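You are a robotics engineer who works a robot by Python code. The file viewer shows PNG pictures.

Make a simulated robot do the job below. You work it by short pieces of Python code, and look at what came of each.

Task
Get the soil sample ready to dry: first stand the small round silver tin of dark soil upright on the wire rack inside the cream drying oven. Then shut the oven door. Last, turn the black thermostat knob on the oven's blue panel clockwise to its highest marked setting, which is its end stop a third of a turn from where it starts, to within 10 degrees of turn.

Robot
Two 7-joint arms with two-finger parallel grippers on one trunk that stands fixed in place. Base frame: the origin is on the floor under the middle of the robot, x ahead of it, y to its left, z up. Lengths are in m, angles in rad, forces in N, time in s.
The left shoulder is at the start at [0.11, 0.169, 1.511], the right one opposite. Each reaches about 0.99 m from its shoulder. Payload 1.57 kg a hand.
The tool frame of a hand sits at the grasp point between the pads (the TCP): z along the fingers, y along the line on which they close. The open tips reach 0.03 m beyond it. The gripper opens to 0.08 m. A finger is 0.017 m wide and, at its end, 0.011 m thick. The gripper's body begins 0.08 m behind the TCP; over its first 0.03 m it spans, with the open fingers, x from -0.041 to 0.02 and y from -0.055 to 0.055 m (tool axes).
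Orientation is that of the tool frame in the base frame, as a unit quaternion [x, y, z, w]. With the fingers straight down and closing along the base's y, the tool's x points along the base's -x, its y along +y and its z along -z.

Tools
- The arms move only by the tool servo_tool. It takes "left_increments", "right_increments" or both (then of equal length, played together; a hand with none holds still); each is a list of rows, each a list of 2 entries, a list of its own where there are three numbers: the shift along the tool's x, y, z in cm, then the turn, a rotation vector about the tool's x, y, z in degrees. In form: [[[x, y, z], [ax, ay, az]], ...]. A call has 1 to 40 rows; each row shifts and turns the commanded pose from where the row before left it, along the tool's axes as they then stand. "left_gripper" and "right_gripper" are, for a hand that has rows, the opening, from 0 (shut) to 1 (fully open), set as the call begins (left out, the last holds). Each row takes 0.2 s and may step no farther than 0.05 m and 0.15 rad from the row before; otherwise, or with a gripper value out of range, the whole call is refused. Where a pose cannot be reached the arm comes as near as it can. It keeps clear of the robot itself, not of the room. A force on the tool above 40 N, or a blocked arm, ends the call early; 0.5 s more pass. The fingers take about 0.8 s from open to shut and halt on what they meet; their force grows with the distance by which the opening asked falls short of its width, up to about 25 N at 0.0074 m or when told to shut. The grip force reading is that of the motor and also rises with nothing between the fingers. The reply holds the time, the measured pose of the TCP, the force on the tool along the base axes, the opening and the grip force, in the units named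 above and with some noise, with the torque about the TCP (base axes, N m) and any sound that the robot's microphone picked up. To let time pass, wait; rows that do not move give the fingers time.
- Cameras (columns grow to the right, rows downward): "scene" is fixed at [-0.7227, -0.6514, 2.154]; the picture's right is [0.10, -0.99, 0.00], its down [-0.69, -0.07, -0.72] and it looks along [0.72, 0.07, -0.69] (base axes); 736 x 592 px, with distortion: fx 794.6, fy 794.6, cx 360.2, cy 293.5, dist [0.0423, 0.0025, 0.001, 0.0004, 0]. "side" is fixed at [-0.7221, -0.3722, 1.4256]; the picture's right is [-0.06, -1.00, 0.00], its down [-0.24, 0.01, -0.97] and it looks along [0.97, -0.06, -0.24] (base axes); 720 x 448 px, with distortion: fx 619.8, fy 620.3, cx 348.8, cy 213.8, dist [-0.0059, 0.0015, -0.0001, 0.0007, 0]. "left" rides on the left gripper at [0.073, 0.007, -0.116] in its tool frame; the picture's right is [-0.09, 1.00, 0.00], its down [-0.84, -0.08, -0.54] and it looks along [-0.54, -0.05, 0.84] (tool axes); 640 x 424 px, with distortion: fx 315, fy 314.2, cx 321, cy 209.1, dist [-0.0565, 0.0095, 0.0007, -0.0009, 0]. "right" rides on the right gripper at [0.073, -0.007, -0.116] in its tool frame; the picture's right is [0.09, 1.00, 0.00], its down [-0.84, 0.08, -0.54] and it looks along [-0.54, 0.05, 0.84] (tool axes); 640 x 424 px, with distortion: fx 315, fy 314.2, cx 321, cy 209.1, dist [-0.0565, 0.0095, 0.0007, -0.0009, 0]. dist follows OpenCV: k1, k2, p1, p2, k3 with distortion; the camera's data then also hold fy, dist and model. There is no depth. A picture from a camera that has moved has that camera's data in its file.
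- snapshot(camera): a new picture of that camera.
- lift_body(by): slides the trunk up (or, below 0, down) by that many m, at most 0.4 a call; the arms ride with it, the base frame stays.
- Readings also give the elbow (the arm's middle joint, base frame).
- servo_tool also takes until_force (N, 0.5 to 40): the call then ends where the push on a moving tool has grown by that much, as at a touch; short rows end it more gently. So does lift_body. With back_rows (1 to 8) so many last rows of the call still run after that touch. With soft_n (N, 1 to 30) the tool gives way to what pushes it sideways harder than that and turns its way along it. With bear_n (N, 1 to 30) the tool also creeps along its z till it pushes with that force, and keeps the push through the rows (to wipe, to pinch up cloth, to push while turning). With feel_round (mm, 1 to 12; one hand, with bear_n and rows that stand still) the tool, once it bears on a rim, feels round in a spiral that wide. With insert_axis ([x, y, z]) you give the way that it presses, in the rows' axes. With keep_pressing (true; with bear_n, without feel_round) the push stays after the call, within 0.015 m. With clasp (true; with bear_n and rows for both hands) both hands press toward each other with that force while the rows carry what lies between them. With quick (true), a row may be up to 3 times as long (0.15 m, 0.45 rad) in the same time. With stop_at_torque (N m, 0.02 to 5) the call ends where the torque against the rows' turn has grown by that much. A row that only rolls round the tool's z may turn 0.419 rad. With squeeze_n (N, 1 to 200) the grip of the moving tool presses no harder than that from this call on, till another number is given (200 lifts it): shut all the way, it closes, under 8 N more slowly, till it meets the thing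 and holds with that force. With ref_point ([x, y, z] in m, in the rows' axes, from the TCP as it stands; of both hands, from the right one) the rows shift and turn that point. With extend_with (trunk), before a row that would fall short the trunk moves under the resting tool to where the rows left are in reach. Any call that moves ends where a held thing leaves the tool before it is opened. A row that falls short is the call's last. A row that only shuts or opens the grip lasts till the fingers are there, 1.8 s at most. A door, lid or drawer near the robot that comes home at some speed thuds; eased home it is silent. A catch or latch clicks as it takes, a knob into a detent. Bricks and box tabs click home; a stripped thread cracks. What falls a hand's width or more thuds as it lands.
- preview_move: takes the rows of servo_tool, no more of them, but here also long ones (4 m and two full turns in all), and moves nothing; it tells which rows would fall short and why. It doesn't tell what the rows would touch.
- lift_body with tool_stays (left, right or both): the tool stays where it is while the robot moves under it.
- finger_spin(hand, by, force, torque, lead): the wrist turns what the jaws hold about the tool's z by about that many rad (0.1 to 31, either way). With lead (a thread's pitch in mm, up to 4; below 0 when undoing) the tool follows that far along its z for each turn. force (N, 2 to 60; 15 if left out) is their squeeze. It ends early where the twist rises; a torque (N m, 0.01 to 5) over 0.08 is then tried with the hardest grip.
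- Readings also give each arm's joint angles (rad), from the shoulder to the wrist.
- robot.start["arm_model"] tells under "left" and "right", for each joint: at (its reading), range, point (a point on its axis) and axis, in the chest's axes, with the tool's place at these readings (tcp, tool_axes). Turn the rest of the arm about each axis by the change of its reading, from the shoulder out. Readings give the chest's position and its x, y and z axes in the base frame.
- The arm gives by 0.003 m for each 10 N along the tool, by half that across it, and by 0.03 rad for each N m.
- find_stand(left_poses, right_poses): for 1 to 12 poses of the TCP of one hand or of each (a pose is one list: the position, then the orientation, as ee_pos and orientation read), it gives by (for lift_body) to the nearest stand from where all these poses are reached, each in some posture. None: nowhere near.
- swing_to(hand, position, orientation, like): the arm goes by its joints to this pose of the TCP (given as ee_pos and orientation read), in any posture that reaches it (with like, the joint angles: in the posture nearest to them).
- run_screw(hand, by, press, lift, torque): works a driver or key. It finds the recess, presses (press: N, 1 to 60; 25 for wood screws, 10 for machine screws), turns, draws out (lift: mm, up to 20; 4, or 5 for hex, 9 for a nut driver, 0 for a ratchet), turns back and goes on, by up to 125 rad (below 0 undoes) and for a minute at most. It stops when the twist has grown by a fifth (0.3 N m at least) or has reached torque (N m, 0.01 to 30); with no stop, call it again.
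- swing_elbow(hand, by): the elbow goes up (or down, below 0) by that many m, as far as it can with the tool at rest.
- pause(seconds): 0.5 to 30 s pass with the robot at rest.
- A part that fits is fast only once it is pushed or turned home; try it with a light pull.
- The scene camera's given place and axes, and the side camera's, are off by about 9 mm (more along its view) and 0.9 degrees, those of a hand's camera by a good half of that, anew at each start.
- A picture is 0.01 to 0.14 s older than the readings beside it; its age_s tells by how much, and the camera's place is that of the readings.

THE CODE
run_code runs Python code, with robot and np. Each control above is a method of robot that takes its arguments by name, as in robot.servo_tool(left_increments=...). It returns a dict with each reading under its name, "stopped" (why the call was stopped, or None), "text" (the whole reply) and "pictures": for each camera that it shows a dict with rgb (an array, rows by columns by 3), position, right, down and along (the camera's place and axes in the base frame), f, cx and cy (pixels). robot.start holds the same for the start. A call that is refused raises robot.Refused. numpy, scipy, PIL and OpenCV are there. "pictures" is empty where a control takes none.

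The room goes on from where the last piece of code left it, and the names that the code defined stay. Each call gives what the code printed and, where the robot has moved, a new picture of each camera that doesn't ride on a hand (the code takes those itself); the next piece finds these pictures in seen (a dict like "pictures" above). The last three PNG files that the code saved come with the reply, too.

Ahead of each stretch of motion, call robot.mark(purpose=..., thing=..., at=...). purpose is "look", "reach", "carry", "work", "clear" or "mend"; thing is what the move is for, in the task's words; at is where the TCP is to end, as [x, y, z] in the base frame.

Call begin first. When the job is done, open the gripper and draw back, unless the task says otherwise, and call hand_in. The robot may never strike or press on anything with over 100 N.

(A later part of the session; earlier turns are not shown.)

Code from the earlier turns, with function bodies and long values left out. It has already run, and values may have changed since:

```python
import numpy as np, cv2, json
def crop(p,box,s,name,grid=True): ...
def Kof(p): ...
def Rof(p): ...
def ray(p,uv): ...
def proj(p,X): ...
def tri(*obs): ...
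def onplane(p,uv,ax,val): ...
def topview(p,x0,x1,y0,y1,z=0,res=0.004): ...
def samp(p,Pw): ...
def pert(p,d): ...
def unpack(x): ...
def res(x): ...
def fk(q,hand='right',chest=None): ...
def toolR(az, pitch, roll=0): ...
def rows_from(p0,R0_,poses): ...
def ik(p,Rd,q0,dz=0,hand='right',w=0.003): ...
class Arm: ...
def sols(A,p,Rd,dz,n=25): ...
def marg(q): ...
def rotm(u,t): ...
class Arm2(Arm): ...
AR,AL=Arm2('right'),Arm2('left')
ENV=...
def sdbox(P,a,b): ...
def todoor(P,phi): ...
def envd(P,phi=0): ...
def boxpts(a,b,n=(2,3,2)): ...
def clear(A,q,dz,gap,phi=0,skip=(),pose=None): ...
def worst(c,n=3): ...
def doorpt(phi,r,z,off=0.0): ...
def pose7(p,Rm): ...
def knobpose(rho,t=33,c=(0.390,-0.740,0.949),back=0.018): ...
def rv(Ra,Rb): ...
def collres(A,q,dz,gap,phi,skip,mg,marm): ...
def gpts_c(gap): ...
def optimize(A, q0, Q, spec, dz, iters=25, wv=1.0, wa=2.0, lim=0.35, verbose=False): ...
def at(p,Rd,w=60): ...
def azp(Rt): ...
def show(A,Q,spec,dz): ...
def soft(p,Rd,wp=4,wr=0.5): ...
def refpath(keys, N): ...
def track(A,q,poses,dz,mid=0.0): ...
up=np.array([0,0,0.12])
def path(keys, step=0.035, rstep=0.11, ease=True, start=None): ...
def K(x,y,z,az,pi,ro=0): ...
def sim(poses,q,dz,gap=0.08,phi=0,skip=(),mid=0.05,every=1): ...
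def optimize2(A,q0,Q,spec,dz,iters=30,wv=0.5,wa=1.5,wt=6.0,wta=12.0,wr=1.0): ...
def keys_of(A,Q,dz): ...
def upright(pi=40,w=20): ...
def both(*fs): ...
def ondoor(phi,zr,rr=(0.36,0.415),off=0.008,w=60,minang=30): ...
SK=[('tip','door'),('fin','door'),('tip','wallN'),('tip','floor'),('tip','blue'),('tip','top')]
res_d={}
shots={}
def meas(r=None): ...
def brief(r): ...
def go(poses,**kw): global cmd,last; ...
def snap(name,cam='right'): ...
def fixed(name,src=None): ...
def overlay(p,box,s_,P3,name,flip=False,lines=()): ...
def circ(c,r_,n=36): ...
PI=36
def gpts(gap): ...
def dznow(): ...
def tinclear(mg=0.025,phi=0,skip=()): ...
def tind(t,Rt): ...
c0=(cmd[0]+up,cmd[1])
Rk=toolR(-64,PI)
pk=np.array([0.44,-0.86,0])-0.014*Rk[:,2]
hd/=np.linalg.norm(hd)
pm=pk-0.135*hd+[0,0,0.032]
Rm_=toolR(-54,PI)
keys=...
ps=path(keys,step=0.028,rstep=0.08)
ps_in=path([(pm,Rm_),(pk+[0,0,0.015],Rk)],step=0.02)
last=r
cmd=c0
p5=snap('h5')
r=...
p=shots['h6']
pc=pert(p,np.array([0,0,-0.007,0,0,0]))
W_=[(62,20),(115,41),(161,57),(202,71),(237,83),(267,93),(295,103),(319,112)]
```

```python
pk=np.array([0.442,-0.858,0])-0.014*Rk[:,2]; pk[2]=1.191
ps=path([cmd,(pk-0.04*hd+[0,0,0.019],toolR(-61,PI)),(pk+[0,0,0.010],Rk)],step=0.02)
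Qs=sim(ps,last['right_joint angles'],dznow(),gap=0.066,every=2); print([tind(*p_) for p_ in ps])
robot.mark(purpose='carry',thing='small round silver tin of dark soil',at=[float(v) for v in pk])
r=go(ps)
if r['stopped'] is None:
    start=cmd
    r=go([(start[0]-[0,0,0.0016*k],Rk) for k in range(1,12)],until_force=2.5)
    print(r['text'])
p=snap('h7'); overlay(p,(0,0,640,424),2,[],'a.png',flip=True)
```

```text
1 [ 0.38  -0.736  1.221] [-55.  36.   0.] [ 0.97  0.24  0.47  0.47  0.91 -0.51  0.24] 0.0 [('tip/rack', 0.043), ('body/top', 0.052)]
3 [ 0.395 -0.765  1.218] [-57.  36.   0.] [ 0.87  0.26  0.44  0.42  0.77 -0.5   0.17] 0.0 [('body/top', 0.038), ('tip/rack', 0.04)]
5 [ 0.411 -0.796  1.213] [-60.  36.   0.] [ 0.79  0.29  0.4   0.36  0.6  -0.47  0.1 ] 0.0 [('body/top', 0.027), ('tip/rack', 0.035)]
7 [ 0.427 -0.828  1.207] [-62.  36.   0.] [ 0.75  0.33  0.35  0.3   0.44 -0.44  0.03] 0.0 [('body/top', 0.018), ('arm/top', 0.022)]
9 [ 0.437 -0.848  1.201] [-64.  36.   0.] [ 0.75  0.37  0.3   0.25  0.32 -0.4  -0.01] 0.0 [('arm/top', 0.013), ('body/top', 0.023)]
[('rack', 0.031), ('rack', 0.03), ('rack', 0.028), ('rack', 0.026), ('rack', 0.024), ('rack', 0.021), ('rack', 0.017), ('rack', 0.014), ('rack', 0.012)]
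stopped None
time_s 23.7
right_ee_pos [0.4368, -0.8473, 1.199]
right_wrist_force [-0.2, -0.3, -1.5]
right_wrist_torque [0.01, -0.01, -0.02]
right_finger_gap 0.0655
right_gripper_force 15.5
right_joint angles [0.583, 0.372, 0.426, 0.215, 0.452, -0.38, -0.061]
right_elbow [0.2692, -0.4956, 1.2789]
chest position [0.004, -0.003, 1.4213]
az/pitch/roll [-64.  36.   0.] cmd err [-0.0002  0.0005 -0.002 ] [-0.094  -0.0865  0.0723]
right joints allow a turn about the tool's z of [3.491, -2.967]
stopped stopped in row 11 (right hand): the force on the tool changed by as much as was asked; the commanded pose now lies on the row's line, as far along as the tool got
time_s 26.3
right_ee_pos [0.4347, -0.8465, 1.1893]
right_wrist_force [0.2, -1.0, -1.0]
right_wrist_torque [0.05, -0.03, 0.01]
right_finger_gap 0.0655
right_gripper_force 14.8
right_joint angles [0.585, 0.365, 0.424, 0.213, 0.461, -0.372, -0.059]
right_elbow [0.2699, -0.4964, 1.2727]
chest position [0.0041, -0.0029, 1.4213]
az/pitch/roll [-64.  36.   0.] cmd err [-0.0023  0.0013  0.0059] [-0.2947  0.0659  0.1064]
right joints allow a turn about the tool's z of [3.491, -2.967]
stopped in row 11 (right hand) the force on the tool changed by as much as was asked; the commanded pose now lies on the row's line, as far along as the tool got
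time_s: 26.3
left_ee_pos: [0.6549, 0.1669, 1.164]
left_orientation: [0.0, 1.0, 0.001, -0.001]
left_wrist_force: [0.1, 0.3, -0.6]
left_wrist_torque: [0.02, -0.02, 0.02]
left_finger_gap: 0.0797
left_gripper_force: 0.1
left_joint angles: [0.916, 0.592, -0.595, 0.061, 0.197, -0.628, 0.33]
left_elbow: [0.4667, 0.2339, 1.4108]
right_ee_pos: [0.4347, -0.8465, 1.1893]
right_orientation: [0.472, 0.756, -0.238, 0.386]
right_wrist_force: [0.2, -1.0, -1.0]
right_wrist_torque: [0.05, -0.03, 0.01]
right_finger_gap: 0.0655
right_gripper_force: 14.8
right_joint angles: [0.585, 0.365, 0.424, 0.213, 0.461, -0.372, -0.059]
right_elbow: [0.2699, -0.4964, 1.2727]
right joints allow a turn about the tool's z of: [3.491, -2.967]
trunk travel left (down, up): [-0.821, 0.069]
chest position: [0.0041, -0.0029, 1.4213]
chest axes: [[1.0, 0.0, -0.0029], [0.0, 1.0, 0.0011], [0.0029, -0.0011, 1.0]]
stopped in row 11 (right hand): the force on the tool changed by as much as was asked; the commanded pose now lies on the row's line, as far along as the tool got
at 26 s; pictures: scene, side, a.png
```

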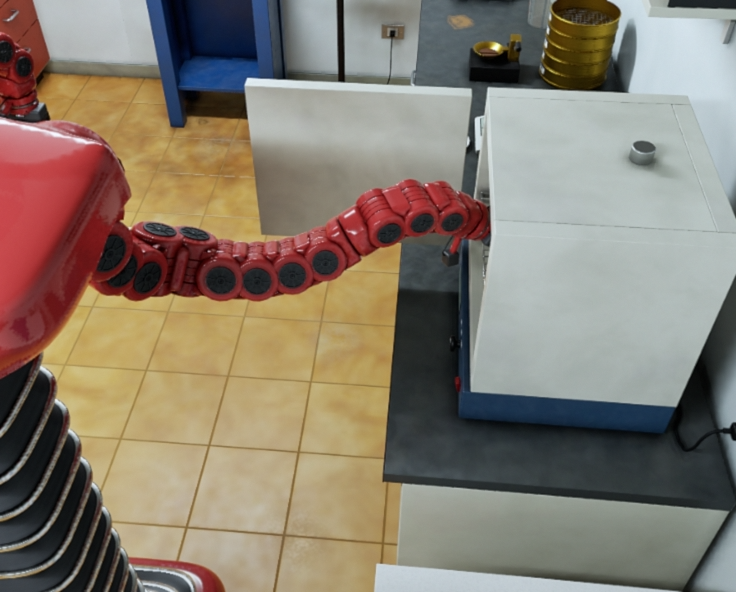

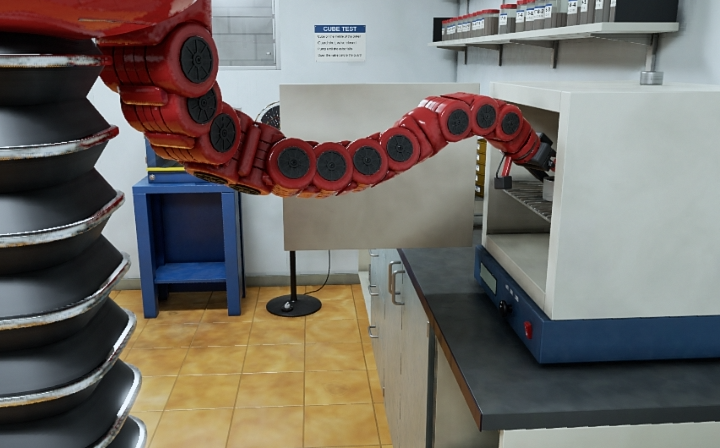

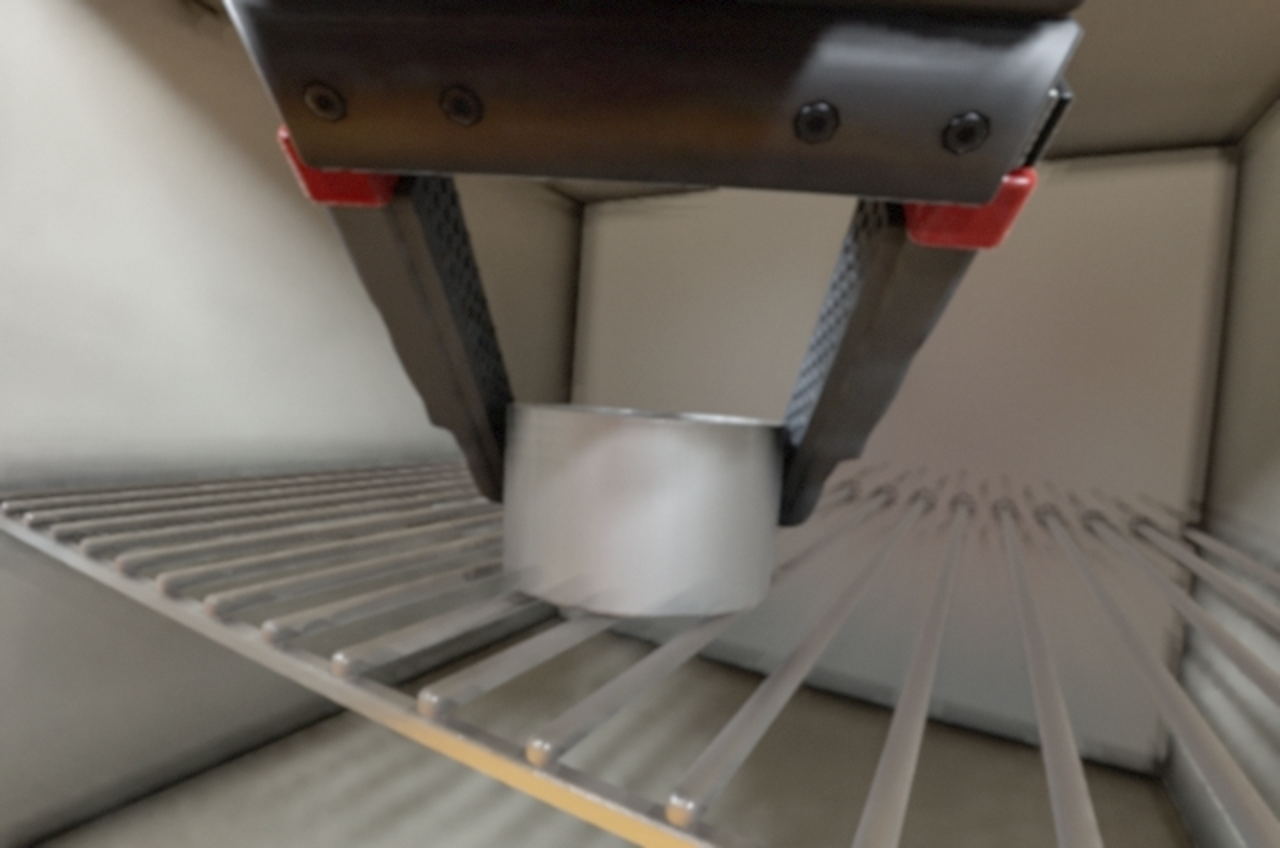

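```python
cmd=(np.array([0.4365,-0.8475,1.1895]),Rk)
qn=np.array(last['right_joint angles']); dz_=dznow()
pout=cmd[0]-0.10*hd+[0,0,0.022]
qo,e,_=AR.ik(pout,toolR(-64,PI),qn,dz_); print(pout,qo,e)
zr=(1.035,1.07); phis=np.linspace(0,90,10); Na=8
def mkspec(lim=0.36):
    return [{'gap':0.08 if k<2 else 0.02,'mg':0.04,'marm':0.055,'lim':lim} for k in range(Na)]+[{'gap':0.0,'mg':0.03,'marm':0.055,'phi':f,'lim':lim,'skip':SK,'task':ondoor(f,zr,rr=(0.385,0.41),minang=18)} for f in phis]
spec=mkspec()
Q3,c=optimize2(AR,qo,res_d[0.0,(1.03,1.08)],spec,dz_,iters=40); print(c); show(AR,Q3,spec,dz_)
ks=keys_of(AR,Q3,dz_)
psA=path([cmd,(cmd[0]-0.03*hd+[0,0,0.012],Rk),(pout,Rk)]+ks,step=0.05,rstep=0.14,ease=False)
print(len(psA),robot.preview_move(right_increments=rows_from(*cmd,psA[:40]))['text'])
```

```text
[ 0.3927 -0.7576  1.2115] [ 0.6571  0.2279  0.6151  0.4013  0.852  -0.4665  0.3868] 4.867369320448792e-06
8.846078627258187
[ 0.44  -0.7    1.137] [-72.  39.  -1.] [ 0.6   0.18  0.46  0.46  0.4  -0.53  0.64] 0.35 [('tip/rack', 0.04), ('fin/rack', 0.058)]
[ 0.476 -0.631  1.071] [-77.  40.   1.] [ 0.47  0.14  0.31  0.47 -0.03 -0.56  0.8 ] 0.36 [('arm/trunk', 0.073), ('tip/floor', 0.106)]
[ 0.505 -0.552  1.014] [-81.  41.   3.] [ 0.3   0.11  0.17  0.45 -0.41 -0.56  0.96] 0.35 [('arm/trunk', 0.057), ('body/door', 0.087)]
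[ 0.531 -0.467  0.97 ] [-83.  41.   5.] [ 0.13  0.11  0.06  0.42 -0.7  -0.56  1.17] 0.35 [('arm/trunk', 0.049), ('body/door', 0.061)]
[ 0.558 -0.38   0.941] [-83.  41.   7.] [-0.01  0.13 -0.02  0.37 -0.9  -0.56  1.4 ] 0.35 [('body/door', 0.035), ('arm/trunk', 0.047)]
[ 0.603 -0.303  0.934] [-81.  40.  10.] [-0.12  0.18 -0.06  0.3  -0.97 -0.56  1.63] 0.36 [('body/door', 0.034), ('fin/door', 0.041)]
[ 0.649 -0.263  0.948] [-81.  41.  13.] [-0.16  0.27 -0.06  0.2  -0.94 -0.56  1.83] 0.38 [('fin/door', 0.052), ('tip/door', 0.054)]
[ 0.679 -0.26   0.983] [-85.  41.  13.] [-0.18  0.36 -0.04  0.1  -0.88 -0.55  1.97] 0.4 [('tip/door', 0.034), ('fin/door', 0.042)]
[ 0.675 -0.306  1.046] [-96.  37.   8.] [-0.2   0.45  0.02  0.01 -0.87 -0.55  2.02] 0.38 [('body/door', 0.039), ('body/handle', 0.053)]
[ 0.619 -0.334  1.059] [-109.   32.    1.] [-0.26  0.5   0.09 -0.07 -0.88 -0.56  2.12] 0.35 [('fin/handle', 0.027), ('body/handle', 0.031)]
[ 0.557 -0.356  1.058] [-119.   27.   -3.] [-0.32  0.52  0.16 -0.14 -0.91 -0.56  2.22] 0.35 [('fin/handle', 0.03), ('body/handle', 0.034)]
[ 0.499 -0.384  1.052] [-127.   22.   -6.] [-0.34  0.53  0.23 -0.17 -0.95 -0.56  2.29] 0.35 [('fin/handle', 0.036), ('body/handle', 0.036)]
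[ 0.445 -0.422  1.047] [-132.   18.   -8.] [-0.33  0.52  0.29 -0.2  -1.01 -0.56  2.32] 0.37 [('fin/handle', 0.043), ('body/handle', 0.046)]
[ 0.399 -0.469  1.043] [-136.   14.   -9.] [-0.28  0.51  0.34 -0.21 -1.09 -0.54  2.33] 0.36 [('fin/handle', 0.05), ('body/handle', 0.054)]
[ 0.36  -0.523  1.041] [-138.   12.   -9.] [-0.22  0.5   0.38 -0.21 -1.18 -0.52  2.32] 0.36 [('fin/handle', 0.053), ('tip/handle', 0.058)]
[ 0.33  -0.583  1.041] [-137.   10.   -8.] [-0.13  0.48  0.4  -0.2  -1.28 -0.48  2.3 ] 0.4 [('fin/handle', 0.055), ('tip/handle', 0.058)]
[ 0.308 -0.646  1.043] [-134.   10.   -7.] [-0.03  0.46  0.41 -0.18 -1.38 -0.44  2.26] 0.43 [('fin/handle', 0.054), ('body/door', 0.055)]
[ 0.288 -0.711  1.047] [-129.   10.   -6.] [ 0.08  0.45  0.42 -0.16 -1.48 -0.39  2.23] 0.42 [('body/door', 0.046), ('fin/handle', 0.049)]
31 every row is in reach
at 26 s; pictures: scene, side
```

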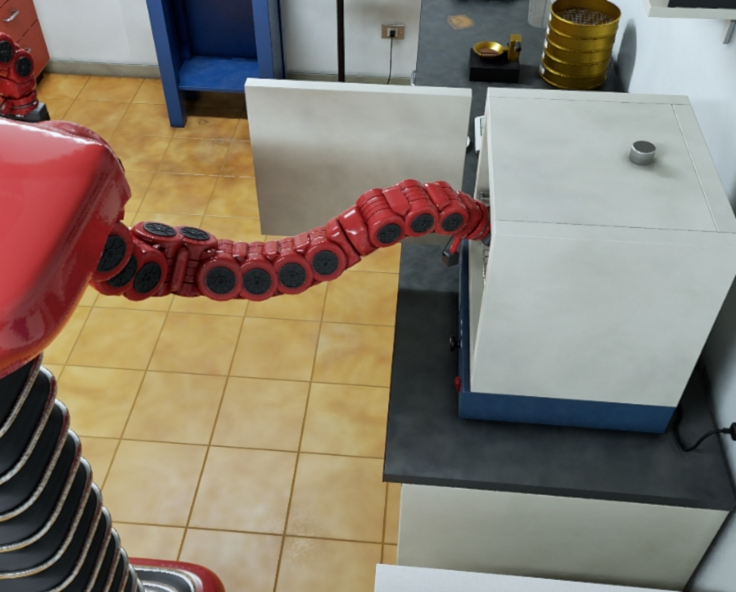

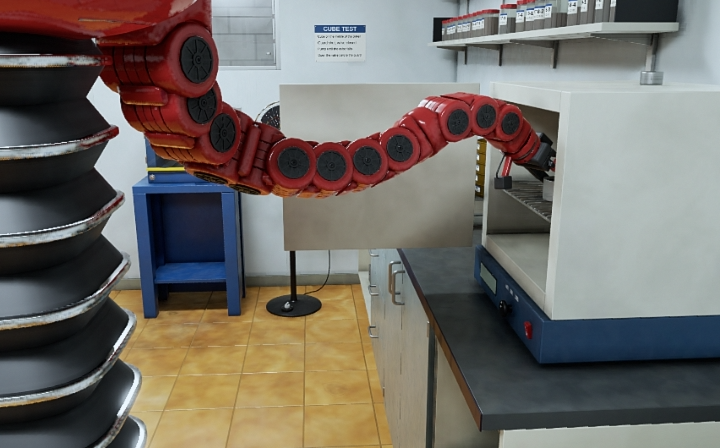

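```python
kA=[cmd,(cmd[0]-0.03*hd+[0,0,0.012],Rk),(cmd[0]-0.075*hd+[0,0,0.02],toolR(-65,PI)),K(0.405,-0.725,1.185,-69,37),K(0.445,-0.67,1.11,-75,39),K(0.485,-0.605,1.05,-78,40,1)]
psA=path(kA,step=0.03,rstep=0.09)
Qs=sim(psA,qn,dz_)
# finger clearance from the standing tin
tc=np.array([0.4347,-0.8465,0])+0.014*Rk[:,2]
for p_,Rm in psA[:7]:
    G=p_+gpts_c(0.08)[0][:56]@Rm.T; print(round(float((np.hypot(G[:,0]-tc[0],G[:,1]-tc[1])-0.0335).min()),4),end=' ')
pv=robot.preview_move(right_increments=rows_from(*cmd,psA))['text']; print(pv)
if 'every row' in pv:
    robot.mark(purpose='clear',thing='small round silver tin of dark soil',at=[float(v) for v in psA[-1][0]])
    r=go([cmd],right_gripper=1.0)
    p8=snap('h8')
    if r['right_finger_gap']>0.077:
        r=go(psA)
    p=snap('h9'); overlay(p8,(0,0,640,424),2,[],'a.png',flip=True); overlay(p,(0,0,640,424),2,[],'b.png',flip=True)
```

```text
1 [ 0.431 -0.837  1.195] [-64.  36.   0.] [ 0.56  0.35  0.45  0.23  0.49 -0.39 -0.02] 0.0 [('tip/rack', 0.018), ('arm/top', 0.024)]
2 [ 0.421 -0.816  1.203] [-64.  36.  -0.] [ 0.54  0.31  0.51  0.28  0.6  -0.42  0.08] 0.0 [('tip/rack', 0.025), ('body/top', 0.026)]
3 [ 0.406 -0.791  1.209] [-65.  36.  -0.] [ 0.55  0.27  0.57  0.33  0.72 -0.44  0.22] 0.0 [('tip/rack', 0.031), ('body/top', 0.034)]
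4 [ 0.404 -0.763  1.206] [-66.  36.   0.] [ 0.58  0.23  0.61  0.38  0.77 -0.46  0.4 ] 0.0 [('tip/rack', 0.028), ('fin/rack', 0.048)]
5 [ 0.404 -0.737  1.193] [-68.  37.   0.] [ 0.62  0.2   0.62  0.43  0.77 -0.48  0.56] 0.0 [('tip/rack', 0.016), ('fin/rack', 0.046)]
6 [ 0.408 -0.714  1.175] [-70.  37.  -0.] [ 0.63  0.18  0.61  0.46  0.72 -0.5   0.69] 0.0 [('tip/rack', 0.023), ('fin/rack', 0.055)]
7 [ 0.418 -0.698  1.153] [-72.  38.  -0.] [ 0.59  0.17  0.59  0.47  0.63 -0.52  0.77] 0.0 [('tip/rack', 0.038), ('fin/rack', 0.062)]
8 [ 0.432 -0.685  1.131] [-74.  39.  -0.] [ 0.53  0.15  0.56  0.46  0.53 -0.53  0.83] 0.0 [('tip/rack', 0.058), ('fin/rack', 0.076)]
9 [ 0.445 -0.67   1.11 ] [-75.  39.   0.] [ 0.47  0.14  0.54  0.46  0.44 -0.53  0.88] 0.0 [('arm/trunk', 0.078), ('tip/rack', 0.084)]
10 [ 0.457 -0.651  1.09 ] [-76.  39.   0.] [ 0.42  0.13  0.52  0.46  0.35 -0.54  0.94] 0.0 [('arm/trunk', 0.072), ('tip/floor', 0.095)]
11 [ 0.469 -0.632  1.072] [-77.  40.   1.] [ 0.36  0.12  0.49  0.46  0.28 -0.55  1.  ] 0.0 [('arm/trunk', 0.067), ('tip/floor', 0.105)]
12 [ 0.48  -0.614  1.057] [-78.  40.   1.] [ 0.31  0.11  0.47  0.45  0.21 -0.55  1.05] 0.0 [('arm/trunk', 0.063), ('tip/door', 0.105)]
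13 [ 0.485 -0.605  1.05 ] [-78.  40.   1.] [ 0.28  0.11  0.46  0.45  0.17 -0.56  1.07] 0.0 [('arm/trunk', 0.062), ('tip/door', 0.099)]
0.0054 0.0087 0.0249 0.0457 0.0658 0.0847 0.0954 every row is in reach
stopped None
time_s 27.1
right_ee_pos [0.436, -0.847, 1.1882]
right_wrist_force [-0.9, 0.3, 0.5]
right_wrist_torque [0.03, 0.02, 0.0]
right_finger_gap 0.0799
right_gripper_force 0.0
right_joint angles [0.583, 0.365, 0.424, 0.213, 0.461, -0.374, -0.056]
right_elbow [0.2701, -0.4927, 1.2732]
chest position [0.0039, -0.0027, 1.4213]
az/pitch/roll [-64.  36.   0.] cmd err [-0.0005  0.0005 -0.0013] [-0.2081  0.0118  0.0623]
left_mean force [0.08, -0.21, 0.1]
right_mean force [0.33, -0.07, 0.06]
right joints allow a turn about the tool's z of [3.491, -2.967]
stopped None
time_s 30.9
right_ee_pos [0.4832, -0.6028, 1.0485]
right_wrist_force [-0.6, 0.2, -0.8]
right_wrist_torque [-0.01, 0.02, -0.03]
right_finger_gap 0.0799
right_gripper_force 0.0
right_joint angles [0.318, 0.105, 0.445, 0.468, 0.155, -0.564, 1.049]
right_elbow [0.2597, -0.3689, 1.1516]
chest position [0.0044, 0.0005, 1.4193]
az/pitch/roll [-78.  40.   1.] cmd err [-0.0018  0.0022 -0.0015] [-0.2907  0.136  -0.1424]
right joints allow a turn about the tool's z of [2.618, -4.189]
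at 31 s; pictures: scene, side, a.png, b.png
```

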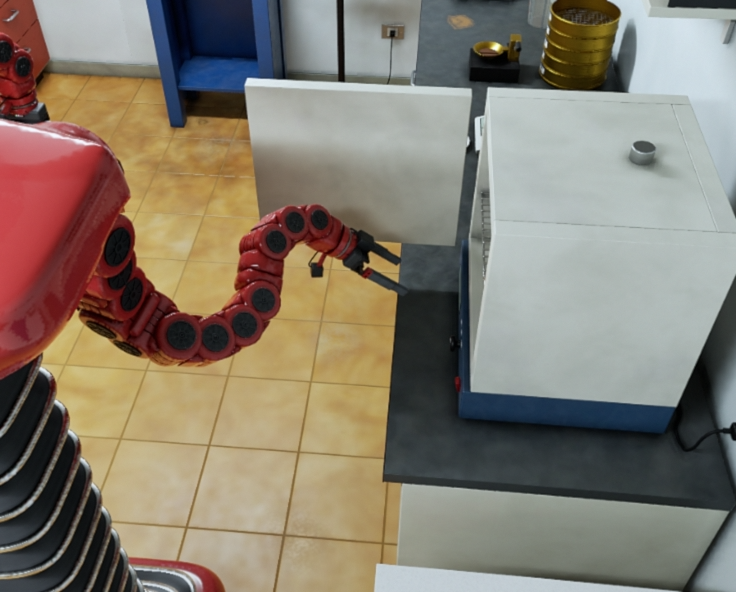

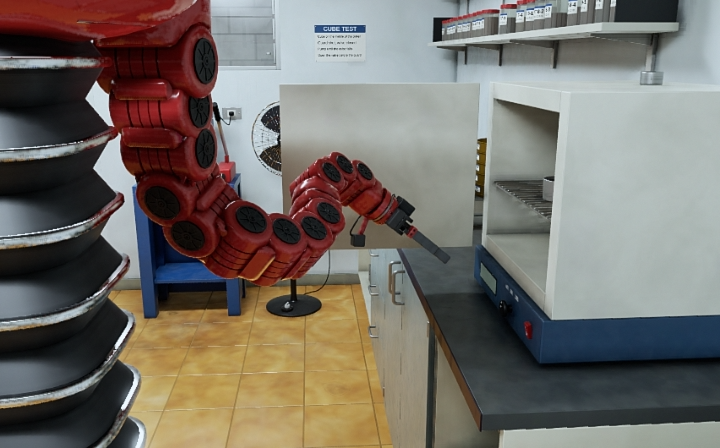

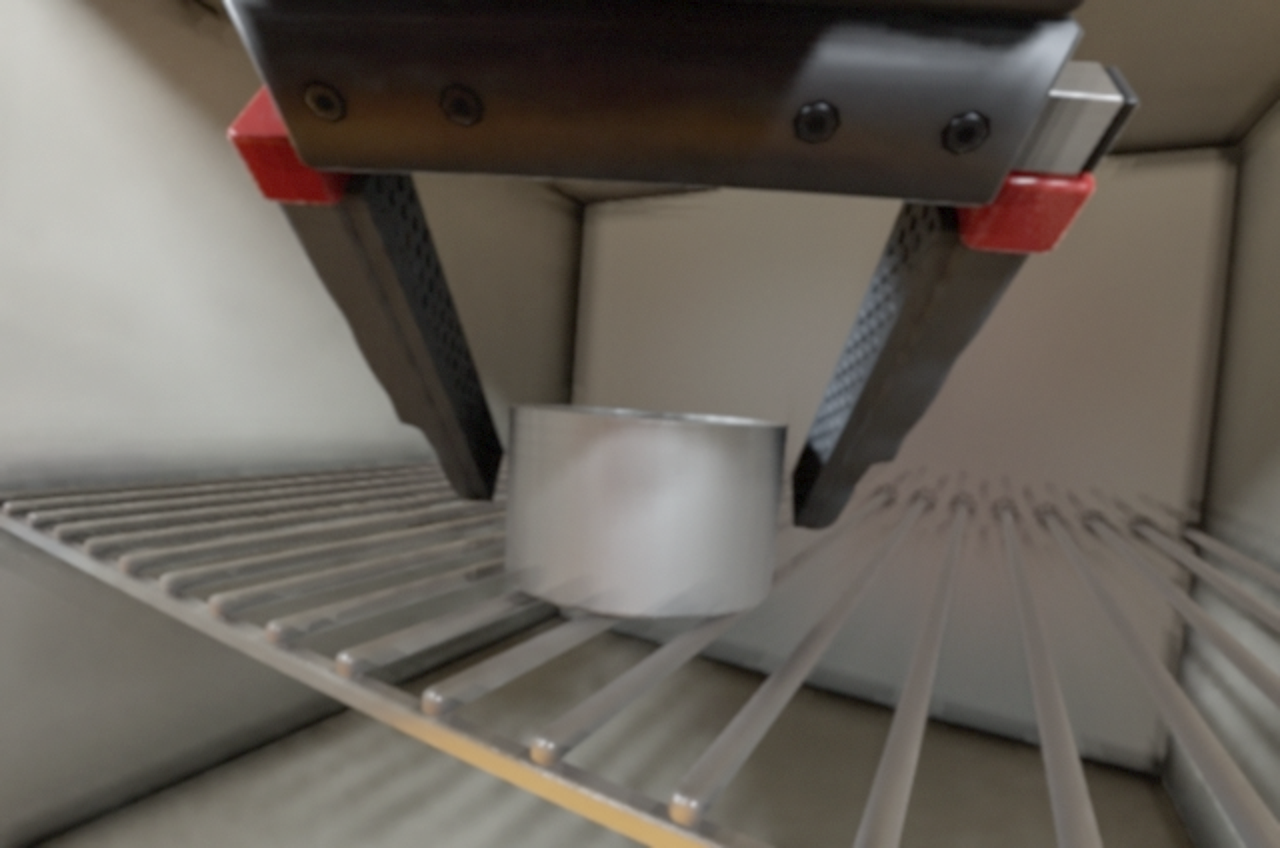

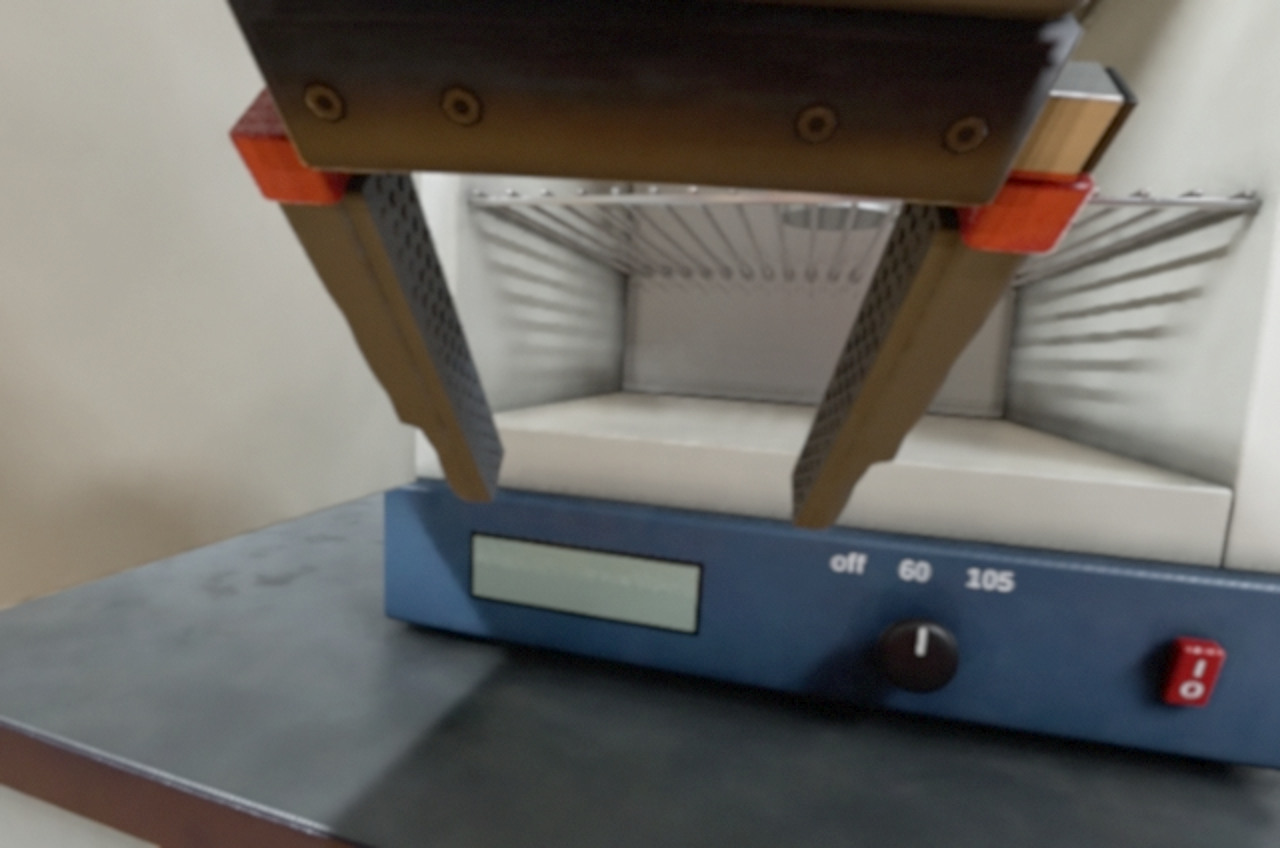

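```python
qn=np.array(last['right_joint angles']); dz_=dznow()
zr=(1.028,1.04); Na=6
spec=[{'gap':0.05 if k<1 else 0.0,'mg':0.045,'marm':0.06,'lim':0.36} for k in range(Na)]+[{'gap':0.0,'mg':0.03,'marm':0.055,'phi':f,'lim':0.36,'skip':SK,'task':ondoor(f,zr,rr=(0.395,0.405),minang=18,off=0.008 if f>0 else 0.02)} for f in phis]
Q4,c=optimize2(AR,qn,Q3[2:],spec,dz_,iters=40); print(c); show(AR,Q4,spec,dz_)
ks=keys_of(AR,Q4,dz_)
def dooredges(phi):
    P=[]
    for x in (-0.03,0):
        P+=[[x,0.436,z] for z in np.linspace(0.998,1.369,40)]+[[x,y,z] for y in np.linspace(0,0.436,45) for z in (0.998,1.369)]
    P+=[[x,y,z] for x in (0.02,0.045) for y in (0.38,0.41) for z in np.linspace(1.105,1.26,16)]
    return np.array(P)@rotm([0,0,1],np.radians(phi)).T+np.r_[ENV['hinge'],0]
def edgeclear(p,Rm,phi,g=0.0):
    L=(dooredges(phi)-p)@Rm
    d={'fin':sdbox(L,(-0.01,-g-0.016,-0.08),(0.01,g+0.016,0.03)).min(),'body':sdbox(L,(-0.045,-0.055,-0.2),(0.04,0.055,-0.078)).min(),'cam':sdbox(L,(0.0,-0.024,-0.145),(0.097,0.01,-0.108)).min()}
    return {k:round(float(v),3) for k,v in d.items()}
psB=path([cmd]+ks[:Na+1],step=0.035,rstep=0.1)
Qs=sim(psB,qn,dz_,gap=0.0)
for p_ in psB: print(edgeclear(*p_,0))
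```

```text
8.536635979791255
[ 0.514 -0.534  0.987] [-84.  40.   5.] [ 0.11  0.11  0.28  0.42 -0.29 -0.57  1.25] 0.33 [('arm/trunk', 0.053), ('body/door', 0.077)]
[ 0.537 -0.451  0.938] [-88.  38.   9.] [-0.04  0.12  0.14  0.36 -0.64 -0.56  1.51] 0.35 [('body/door', 0.049), ('arm/trunk', 0.05)]
[ 0.562 -0.367  0.912] [-85.  36.  15.] [-0.15  0.14  0.04  0.31 -0.88 -0.55  1.79] 0.38 [('body/door', 0.037), ('arm/trunk', 0.048)]
[ 0.62  -0.3    0.924] [-80.  36.  22.] [-0.21  0.21 -0.01  0.24 -0.96 -0.54  1.98] 0.43 [('body/door', 0.039), ('fin/door', 0.05)]
[ 0.681 -0.269  0.957] [-77.  38.  27.] [-0.22  0.3  -0.01  0.15 -0.93 -0.51  2.1 ] 0.5 [('fin/door', 0.045), ('tip/door', 0.046)]
[ 0.714 -0.272  1.   ] [-79.  40.  29.] [-0.22  0.39  0.01  0.07 -0.86 -0.5   2.17] 0.55 [('tip/door', 0.038), ('fin/door', 0.04)]
[ 0.688 -0.312  1.043] [-93.  40.  21.] [-0.23  0.46  0.06 -0.01 -0.83 -0.52  2.2 ] 0.48 [('body/door', 0.031), ('body/handle', 0.04)]
[ 0.619 -0.33   1.054] [-110.   36.   11.] [-0.3   0.51  0.13 -0.08 -0.84 -0.55  2.27] 0.38 [('body/handle', 0.029), ('fin/handle', 0.029)]
[ 0.554 -0.348  1.052] [-121.   30.    4.] [-0.36  0.53  0.2  -0.13 -0.86 -0.56  2.34] 0.35 [('body/handle', 0.03), ('fin/handle', 0.033)]
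[ 0.494 -0.376  1.046] [-129.   25.    0.] [-0.38  0.53  0.26 -0.17 -0.91 -0.56  2.39] 0.35 [('body/handle', 0.041), ('fin/handle', 0.042)]
[ 0.44  -0.415  1.041] [-135.   20.   -2.] [-0.37  0.52  0.32 -0.19 -0.98 -0.55  2.42] 0.36 [('body/handle', 0.046), ('fin/handle', 0.05)]
[ 0.391 -0.463  1.038] [-138.   16.   -3.] [-0.33  0.51  0.37 -0.2  -1.06 -0.54  2.42] 0.37 [('body/handle', 0.054), ('fin/handle', 0.056)]
[ 0.351 -0.519  1.036] [-139.   13.   -4.] [-0.26  0.5   0.41 -0.21 -1.16 -0.51  2.41] 0.36 [('body/handle', 0.057), ('fin/handle', 0.059)]
[ 0.321 -0.58   1.036] [-138.   12.   -3.] [-0.17  0.48  0.43 -0.2  -1.27 -0.48  2.38] 0.39 [('body/handle', 0.059), ('fin/handle', 0.06)]
[ 0.299 -0.645  1.039] [-134.   11.   -2.] [-0.07  0.46  0.45 -0.18 -1.38 -0.43  2.34] 0.37 [('body/door', 0.055), ('fin/handle', 0.058)]
[ 0.281 -0.711  1.043] [-129.   11.   -1.] [ 0.05  0.45  0.45 -0.16 -1.48 -0.38  2.31] 0.36 [('body/door', 0.047), ('fin/handle', 0.053)]
1 [ 0.49  -0.595  1.04 ] [-79.  40.   2.] [ 0.26  0.11  0.43  0.45  0.09 -0.56  1.08] 0.0 [('arm/trunk', 0.06), ('body/door', 0.104)]
2 [ 0.498 -0.576  1.021] [-81.  40.   3.] [ 0.18  0.1   0.4   0.44  0.   -0.57  1.17] 0.0 [('arm/trunk', 0.057), ('body/door', 0.095)]
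3 [ 0.508 -0.551  1.   ] [-83.  40.   4.] [ 0.1   0.1   0.38  0.42 -0.09 -0.57  1.26] 0.0 [('arm/trunk', 0.053), ('body/door', 0.085)]
4 [ 0.516 -0.526  0.981] [-85.  40.   5.] [ 0.01  0.1   0.35  0.41 -0.18 -0.58  1.36] 0.0 [('arm/trunk', 0.051), ('body/door', 0.074)]
5 [ 0.524 -0.499  0.963] [-86.  40.   7.] [-0.07  0.1   0.32  0.39 -0.26 -0.58  1.46] 0.0 [('arm/trunk', 0.048), ('body/door', 0.064)]
6 [ 0.532 -0.471  0.947] [-87.  39.   8.] [-0.14  0.11  0.29  0.37 -0.35 -0.58  1.55] 0.0 [('arm/trunk', 0.046), ('body/door', 0.056)]
7 [ 0.54  -0.441  0.934] [-88.  38.  10.] [-0.22  0.11  0.26  0.35 -0.42 -0.58  1.65] 0.0 [('arm/trunk', 0.045), ('body/door', 0.047)]
8 [ 0.548 -0.411  0.922] [-87.  37.  12.] [-0.28  0.12  0.23  0.33 -0.49 -0.58  1.75] 0.0 [('body/door', 0.043), ('arm/trunk', 0.043)]
9 [ 0.557 -0.38   0.913] [-86.  36.  14.] [-0.35  0.13  0.21  0.31 -0.56 -0.58  1.84] 0.0 [('body/door', 0.038), ('arm/trunk', 0.041)]
10 [ 0.572 -0.35   0.913] [-84.  36.  17.] [-0.4   0.15  0.19  0.29 -0.61 -0.58  1.91] 0.0 [('body/door', 0.031), ('arm/trunk', 0.041)]
11 [ 0.593 -0.325  0.917] [-82.  35.  19.] [-0.44  0.17  0.17  0.27 -0.65 -0.57  1.96] 0.0 [('body/door', 0.02), ('arm/trunk', 0.045)]
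12 [ 0.617 -0.303  0.923] [-80.  36.  21.] [-0.46  0.2   0.16  0.23 -0.69 -0.55  2.01] 0.0 [('body/door', 0.037), ('arm/trunk', 0.05)]
13 [ 0.643 -0.284  0.933] [-78.  36.  24.] [-0.46  0.24  0.15  0.2  -0.72 -0.53  2.06] 0.0 [('fin/door', 0.05), ('body/door', 0.054)]
14 [ 0.669 -0.271  0.948] [-77.  37.  26.] [-0.45  0.28  0.13  0.16 -0.75 -0.51  2.09] 0.0 [('fin/door', 0.046), ('tip/door', 0.048)]
15 [ 0.695 -0.269  0.97 ] [-77.  39.  28.] [-0.4   0.33  0.11  0.12 -0.78 -0.49  2.12] 0.0 [('fin/door', 0.042), ('tip/door', 0.042)]
16 [ 0.714 -0.271  0.996] [-78.  40.  29.] [-0.31  0.39  0.07  0.06 -0.82 -0.48  2.17] 0.0 [('tip/door', 0.039), ('fin/door', 0.04)]
17 [ 0.71  -0.284  1.022] [-85.  41.  26.] [-0.13  0.45 -0.04 -0.01 -0.87 -0.5   2.27] 0.001 [('tip/door', 0.028), ('fin/door', 0.03)]
18 [ 0.697 -0.302  1.037] [-91.  40.  22.] [-0.1   0.46 -0.04 -0.   -0.86 -0.53  2.24] 0.001 [('fin/door', 0.009), ('tip/door', 0.013)]
19 [ 0.688 -0.312  1.043] [-93.  40.  21.] [-0.23  0.46  0.06  0.   -0.83 -0.53  2.18] 0.0 [('fin/door', -0.001), ('tip/door', 0.003)]
{'fin': 0.132, 'body': 0.128, 'cam': 0.17}
{'fin': 0.122, 'body': 0.109, 'cam': 0.152}
{'fin': 0.114, 'body': 0.089, 'cam': 0.134}
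{'fin': 0.108, 'body': 0.074, 'cam': 0.119}
{'fin': 0.102, 'body': 0.063, 'cam': 0.107}
{'fin': 0.095, 'body': 0.054, 'cam': 0.097}
{'fin': 0.088, 'body': 0.045, 'cam': 0.089}
{'fin': 0.083, 'body': 0.04, 'cam': 0.085}
{'fin': 0.079, 'body': 0.037, 'cam': 0.082}
{'fin': 0.068, 'body': 0.028, 'cam': 0.081}
{'fin': 0.057, 'body': 0.019, 'cam': 0.084}
{'fin': 0.05, 'body': 0.035, 'cam': 0.093}
{'fin': 0.051, 'body': 0.051, 'cam': 0.105}
{'fin': 0.046, 'body': 0.063, 'cam': 0.117}
{'fin': 0.04, 'body': 0.064, 'cam': 0.117}
{'fin': 0.034, 'body': 0.063, 'cam': 0.116}
{'fin': 0.023, 'body': 0.054, 'cam': 0.107}
{'fin': 0.009, 'body': 0.036, 'cam': 0.089}
{'fin': 0.001, 'body': 0.026, 'cam': 0.078}
at 31 s; pictures: none, as the robot has not moved
```

```python
def edgecost(phi,mg,mgf=None):
    Ep=dooredges(phi)
    def f(t,Rt):
        L=(Ep-t)@Rt; r=[]
        for (a,b),m in zip((((-0.01,-0.016,-0.08),(0.01,0.016,0.03)),((-0.045,-0.055,-0.2),(0.04,0.055,-0.078)),((0.0,-0.024,-0.145),(0.097,0.01,-0.108))),(mg if mgf is None else mgf,mg,mg)):
            r.append(40*max(m-sdbox(L,a,b).min(),0))
        return np.array(r)
    return f
def normalang(phi,deg,w=10):
    n=rotm([0,0,1],np.radians(phi))[:,0]
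    return lambda t,Rt: np.array([w*max(np.sin(np.radians(deg))+n@Rt[:,2],0)])
Na=11; phis=np.r_[0,np.linspace(5,90,13)]
spec=[{'gap':0.05 if k<2 else 0.0,'mg':0.04,'marm':0.055,'lim':0.36,'task':edgecost(0,0.045)} for k in range(Na)]
spec+=[{'gap':0.0,'mg':0.03,'marm':0.055,'phi':f,'lim':0.36,'skip':SK,'task':both(ondoor(f,zr,rr=(0.395,0.405),minang=18,off=0.009 if f>0 else 0.03),normalang(f,16 if f<10 else 22))} for f in phis]
Qi=np.vstack([np.array([np.interp(np.linspace(0,6,Na+1)[1:],np.arange(7),np.r_[qn[j],Q4[:6,j]]) for j in range(7)]).T,np.array([np.interp(phis,np.linspace(0,90,10),Q4[6:,j]) for j in range(7)]).T])
Q5,c=optimize2(AR,qn,Qi,spec,dz_,iters=50,wv=0.6,wa=2.5,wt=7,wta=20); print(c); show(AR,Q5,spec,dz_)
ks=keys_of(AR,Q5,dz_)
psB=path([cmd]+ks[:Na+1],step=0.035,rstep=0.1)
print([min(edgeclear(*p_,0).values()) for p_ in psB])
psC=path(ks[Na:],step=0.05,rstep=0.14,ease=False)
print(len(psB),len(psC),robot.preview_move(right_increments=rows_from(*cmd,(psB+psC)[:40]))['text'])
```

```text
11.074645015298367
[ 0.501 -0.561  1.009] [-82.  39.   5.] [ 0.17  0.1   0.33  0.44 -0.18 -0.57  1.2 ] 0.33 [('arm/trunk', 0.054), ('tip/bench', 0.089)]
[ 0.517 -0.513  0.972] [-87.  38.   8.] [ 0.06  0.11  0.22  0.4  -0.48 -0.57  1.37] 0.34 [('arm/trunk', 0.051), ('body/door', 0.069)]
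[ 0.529 -0.459  0.944] [-90.  35.  11.] [-0.03  0.12  0.12  0.36 -0.74 -0.56  1.57] 0.35 [('arm/trunk', 0.05), ('body/door', 0.053)]
[ 0.541 -0.402  0.925] [-90.  33.  15.] [-0.09  0.14  0.04  0.32 -0.93 -0.56  1.77] 0.36 [('body/door', 0.045), ('arm/trunk', 0.049)]
[ 0.559 -0.348  0.918] [-87.  31.  20.] [-0.15  0.16 -0.02  0.28 -1.06 -0.56  1.95] 0.36 [('body/door', 0.04), ('arm/trunk', 0.05)]
[ 0.592 -0.304  0.924] [-83.  32.  25.] [-0.18  0.19 -0.05  0.25 -1.11 -0.55  2.07] 0.39 [('body/door', 0.043), ('arm/trunk', 0.057)]
[ 0.634 -0.276  0.939] [-79.  34.  29.] [-0.17  0.23 -0.07  0.21 -1.08 -0.54  2.13] 0.42 [('fin/door', 0.049), ('tip/door', 0.053)]
[ 0.676 -0.26   0.962] [-77.  38.  32.] [-0.14  0.29 -0.08  0.17 -1.   -0.53  2.16] 0.45 [('tip/door', 0.046), ('fin/door', 0.046)]
[ 0.71  -0.259  0.99 ] [-76.  43.  35.] [-0.1   0.34 -0.08  0.14 -0.9  -0.52  2.16] 0.48 [('tip/door', 0.046), ('fin/door', 0.05)]
[ 0.728 -0.269  1.021] [-78.  47.  34.] [-0.07  0.4  -0.06  0.09 -0.8  -0.52  2.14] 0.48 [('tip/door', 0.05), ('fin/door', 0.051)]
[ 0.723 -0.288  1.047] [-85.  50.  29.] [-0.06  0.45 -0.04  0.05 -0.72 -0.53  2.13] 0.45 [('fin/door', 0.038), ('tip/door', 0.04)]
[ 0.689 -0.311  1.061] [-99.  49.  17.] [-0.07  0.49 -0.01  0.   -0.69 -0.55  2.12] 0.38 [('body/door', 0.022), ('body/handle', 0.026)]
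[ 0.649 -0.318  1.059] [-109.   44.    8.] [-0.12  0.51  0.02 -0.05 -0.72 -0.56  2.17] 0.36 [('body/door', 0.024), ('body/handle', 0.027)]
[ 0.605 -0.328  1.053] [-116.   38.    2.] [-0.19  0.53  0.07 -0.1  -0.77 -0.57  2.22] 0.35 [('body/handle', 0.027), ('fin/handle', 0.032)]
[ 0.56  -0.344  1.046] [-122.   32.   -2.] [-0.24  0.53  0.12 -0.14 -0.82 -0.57  2.28] 0.35 [('body/handle', 0.032), ('fin/handle', 0.039)]
[ 0.517 -0.363  1.041] [-126.   27.   -4.] [-0.28  0.53  0.17 -0.16 -0.86 -0.56  2.33] 0.35 [('body/handle', 0.04), ('fin/handle', 0.046)]
[ 0.476 -0.387  1.038] [-130.   22.   -6.] [-0.29  0.53  0.22 -0.19 -0.91 -0.56  2.36] 0.35 [('body/handle', 0.043), ('fin/handle', 0.052)]
[ 0.438 -0.416  1.036] [-134.   18.   -7.] [-0.29  0.52  0.26 -0.2  -0.96 -0.56  2.38] 0.37 [('body/handle', 0.049), ('fin/handle', 0.055)]
[ 0.403 -0.449  1.035] [-137.   15.   -7.] [-0.27  0.51  0.3  -0.21 -1.02 -0.55  2.39] 0.36 [('body/handle', 0.056), ('fin/handle', 0.059)]
[ 0.372 -0.487  1.034] [-139.   12.   -7.] [-0.23  0.5   0.34 -0.21 -1.09 -0.54  2.39] 0.36 [('body/handle', 0.06), ('fin/handle', 0.061)]
[ 0.346 -0.528  1.033] [-139.   11.   -6.] [-0.19  0.49  0.37 -0.2  -1.16 -0.52  2.38] 0.37 [('body/handle', 0.061), ('fin/handle', 0.062)]
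[ 0.325 -0.571  1.033] [-138.   10.   -6.] [-0.14  0.47  0.39 -0.2  -1.24 -0.49  2.36] 0.4 [('body/handle', 0.062), ('fin/handle', 0.063)]
[ 0.308 -0.617  1.034] [-136.   10.   -5.] [-0.08  0.46  0.41 -0.19 -1.31 -0.46  2.34] 0.43 [('body/door', 0.06), ('fin/handle', 0.062)]
[ 0.293 -0.663  1.036] [-133.   10.   -3.] [-0.02  0.45  0.43 -0.17 -1.39 -0.42  2.32] 0.4 [('body/door', 0.053), ('fin/handle', 0.06)]
[ 0.28  -0.71   1.038] [-129.   11.   -2.] [ 0.05  0.44  0.44 -0.16 -1.46 -0.38  2.3 ] 0.37 [('body/door', 0.048), ('fin/blue', 0.056)]
[0.128, 0.108, 0.088, 0.071, 0.061, 0.051, 0.044, 0.043, 0.042, 0.038, 0.04, 0.051, 0.05, 0.044, 0.044, 0.044, 0.042, 0.031, 0.013, 0.001]
20 13 every row is in reach
at 31 s; pictures: scene, side
```

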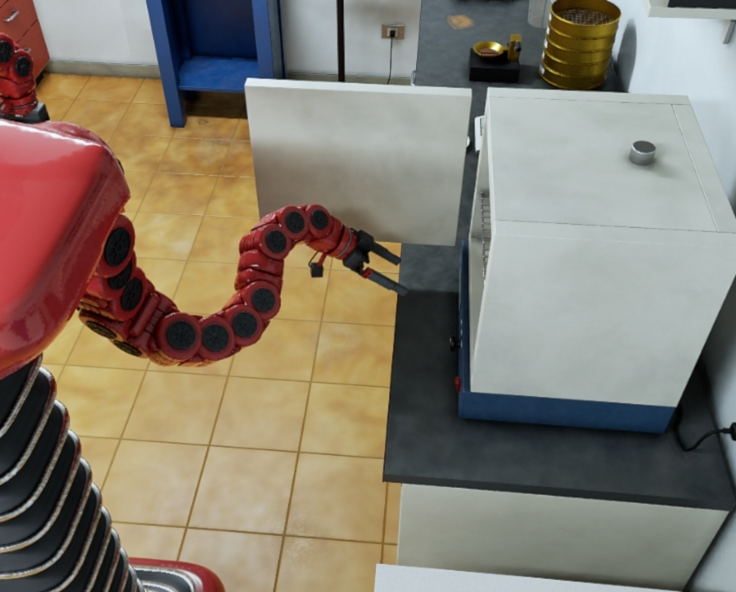

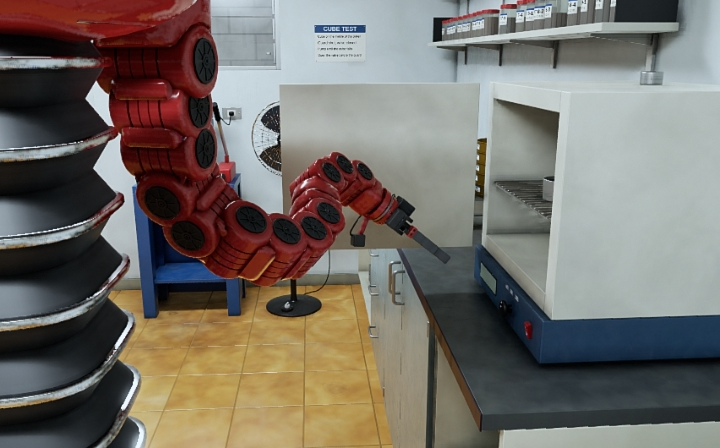

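```python
psB=path([cmd]+ks[:Na],step=0.036,rstep=0.11)
print([min(edgeclear(*p_,0).values()) for p_ in psB])
pv=robot.preview_move(right_increments=rows_from(*cmd,psB))['text']; print(pv)
if 'every row' in pv:
    robot.mark(purpose='reach',thing='oven door',at=[float(v) for v in psB[-1][0]])
    r=go(psB,right_gripper=0.0)
    p=snap('h10')
    Ld=[np.array([doorpt(0,0.436,z,o) for z in np.linspace(0.998,1.2,8)]) for o in (0,-0.03)]+[np.array([doorpt(0,y,0.998,0) for y in np.linspace(0,0.436,12)])]
    overlay(p,(0,0,640,424),2,[],'a.png',lines=Ld)
```

```text
[0.127, 0.108, 0.087, 0.071, 0.06, 0.05, 0.044, 0.043, 0.042, 0.038, 0.042, 0.052, 0.049, 0.044, 0.043, 0.045, 0.041, 0.035]
every row is in reach
stopped None
time_s 35.6
right_ee_pos [0.7207, -0.2854, 1.0484]
right_wrist_force [-0.4, -0.8, -1.2]
right_wrist_torque [0.0, -0.01, 0.04]
right_finger_gap 0.0
right_gripper_force 8.1
right_joint angles [-0.4, 0.466, 0.19, 0.021, -0.641, -0.489, 2.072]
right_elbow [0.5117, -0.1043, 1.2872]
chest position [0.0051, 0.0018, 1.4207]
az/pitch/roll [-85.  50.  29.] cmd err [-0.0024  0.0029  0.0014] [ 0.0252  0.2845 -0.0896]
right joints allow a turn about the tool's z of [0.873, -5.236]
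at 36 s; pictures: scene, side, a.png
```

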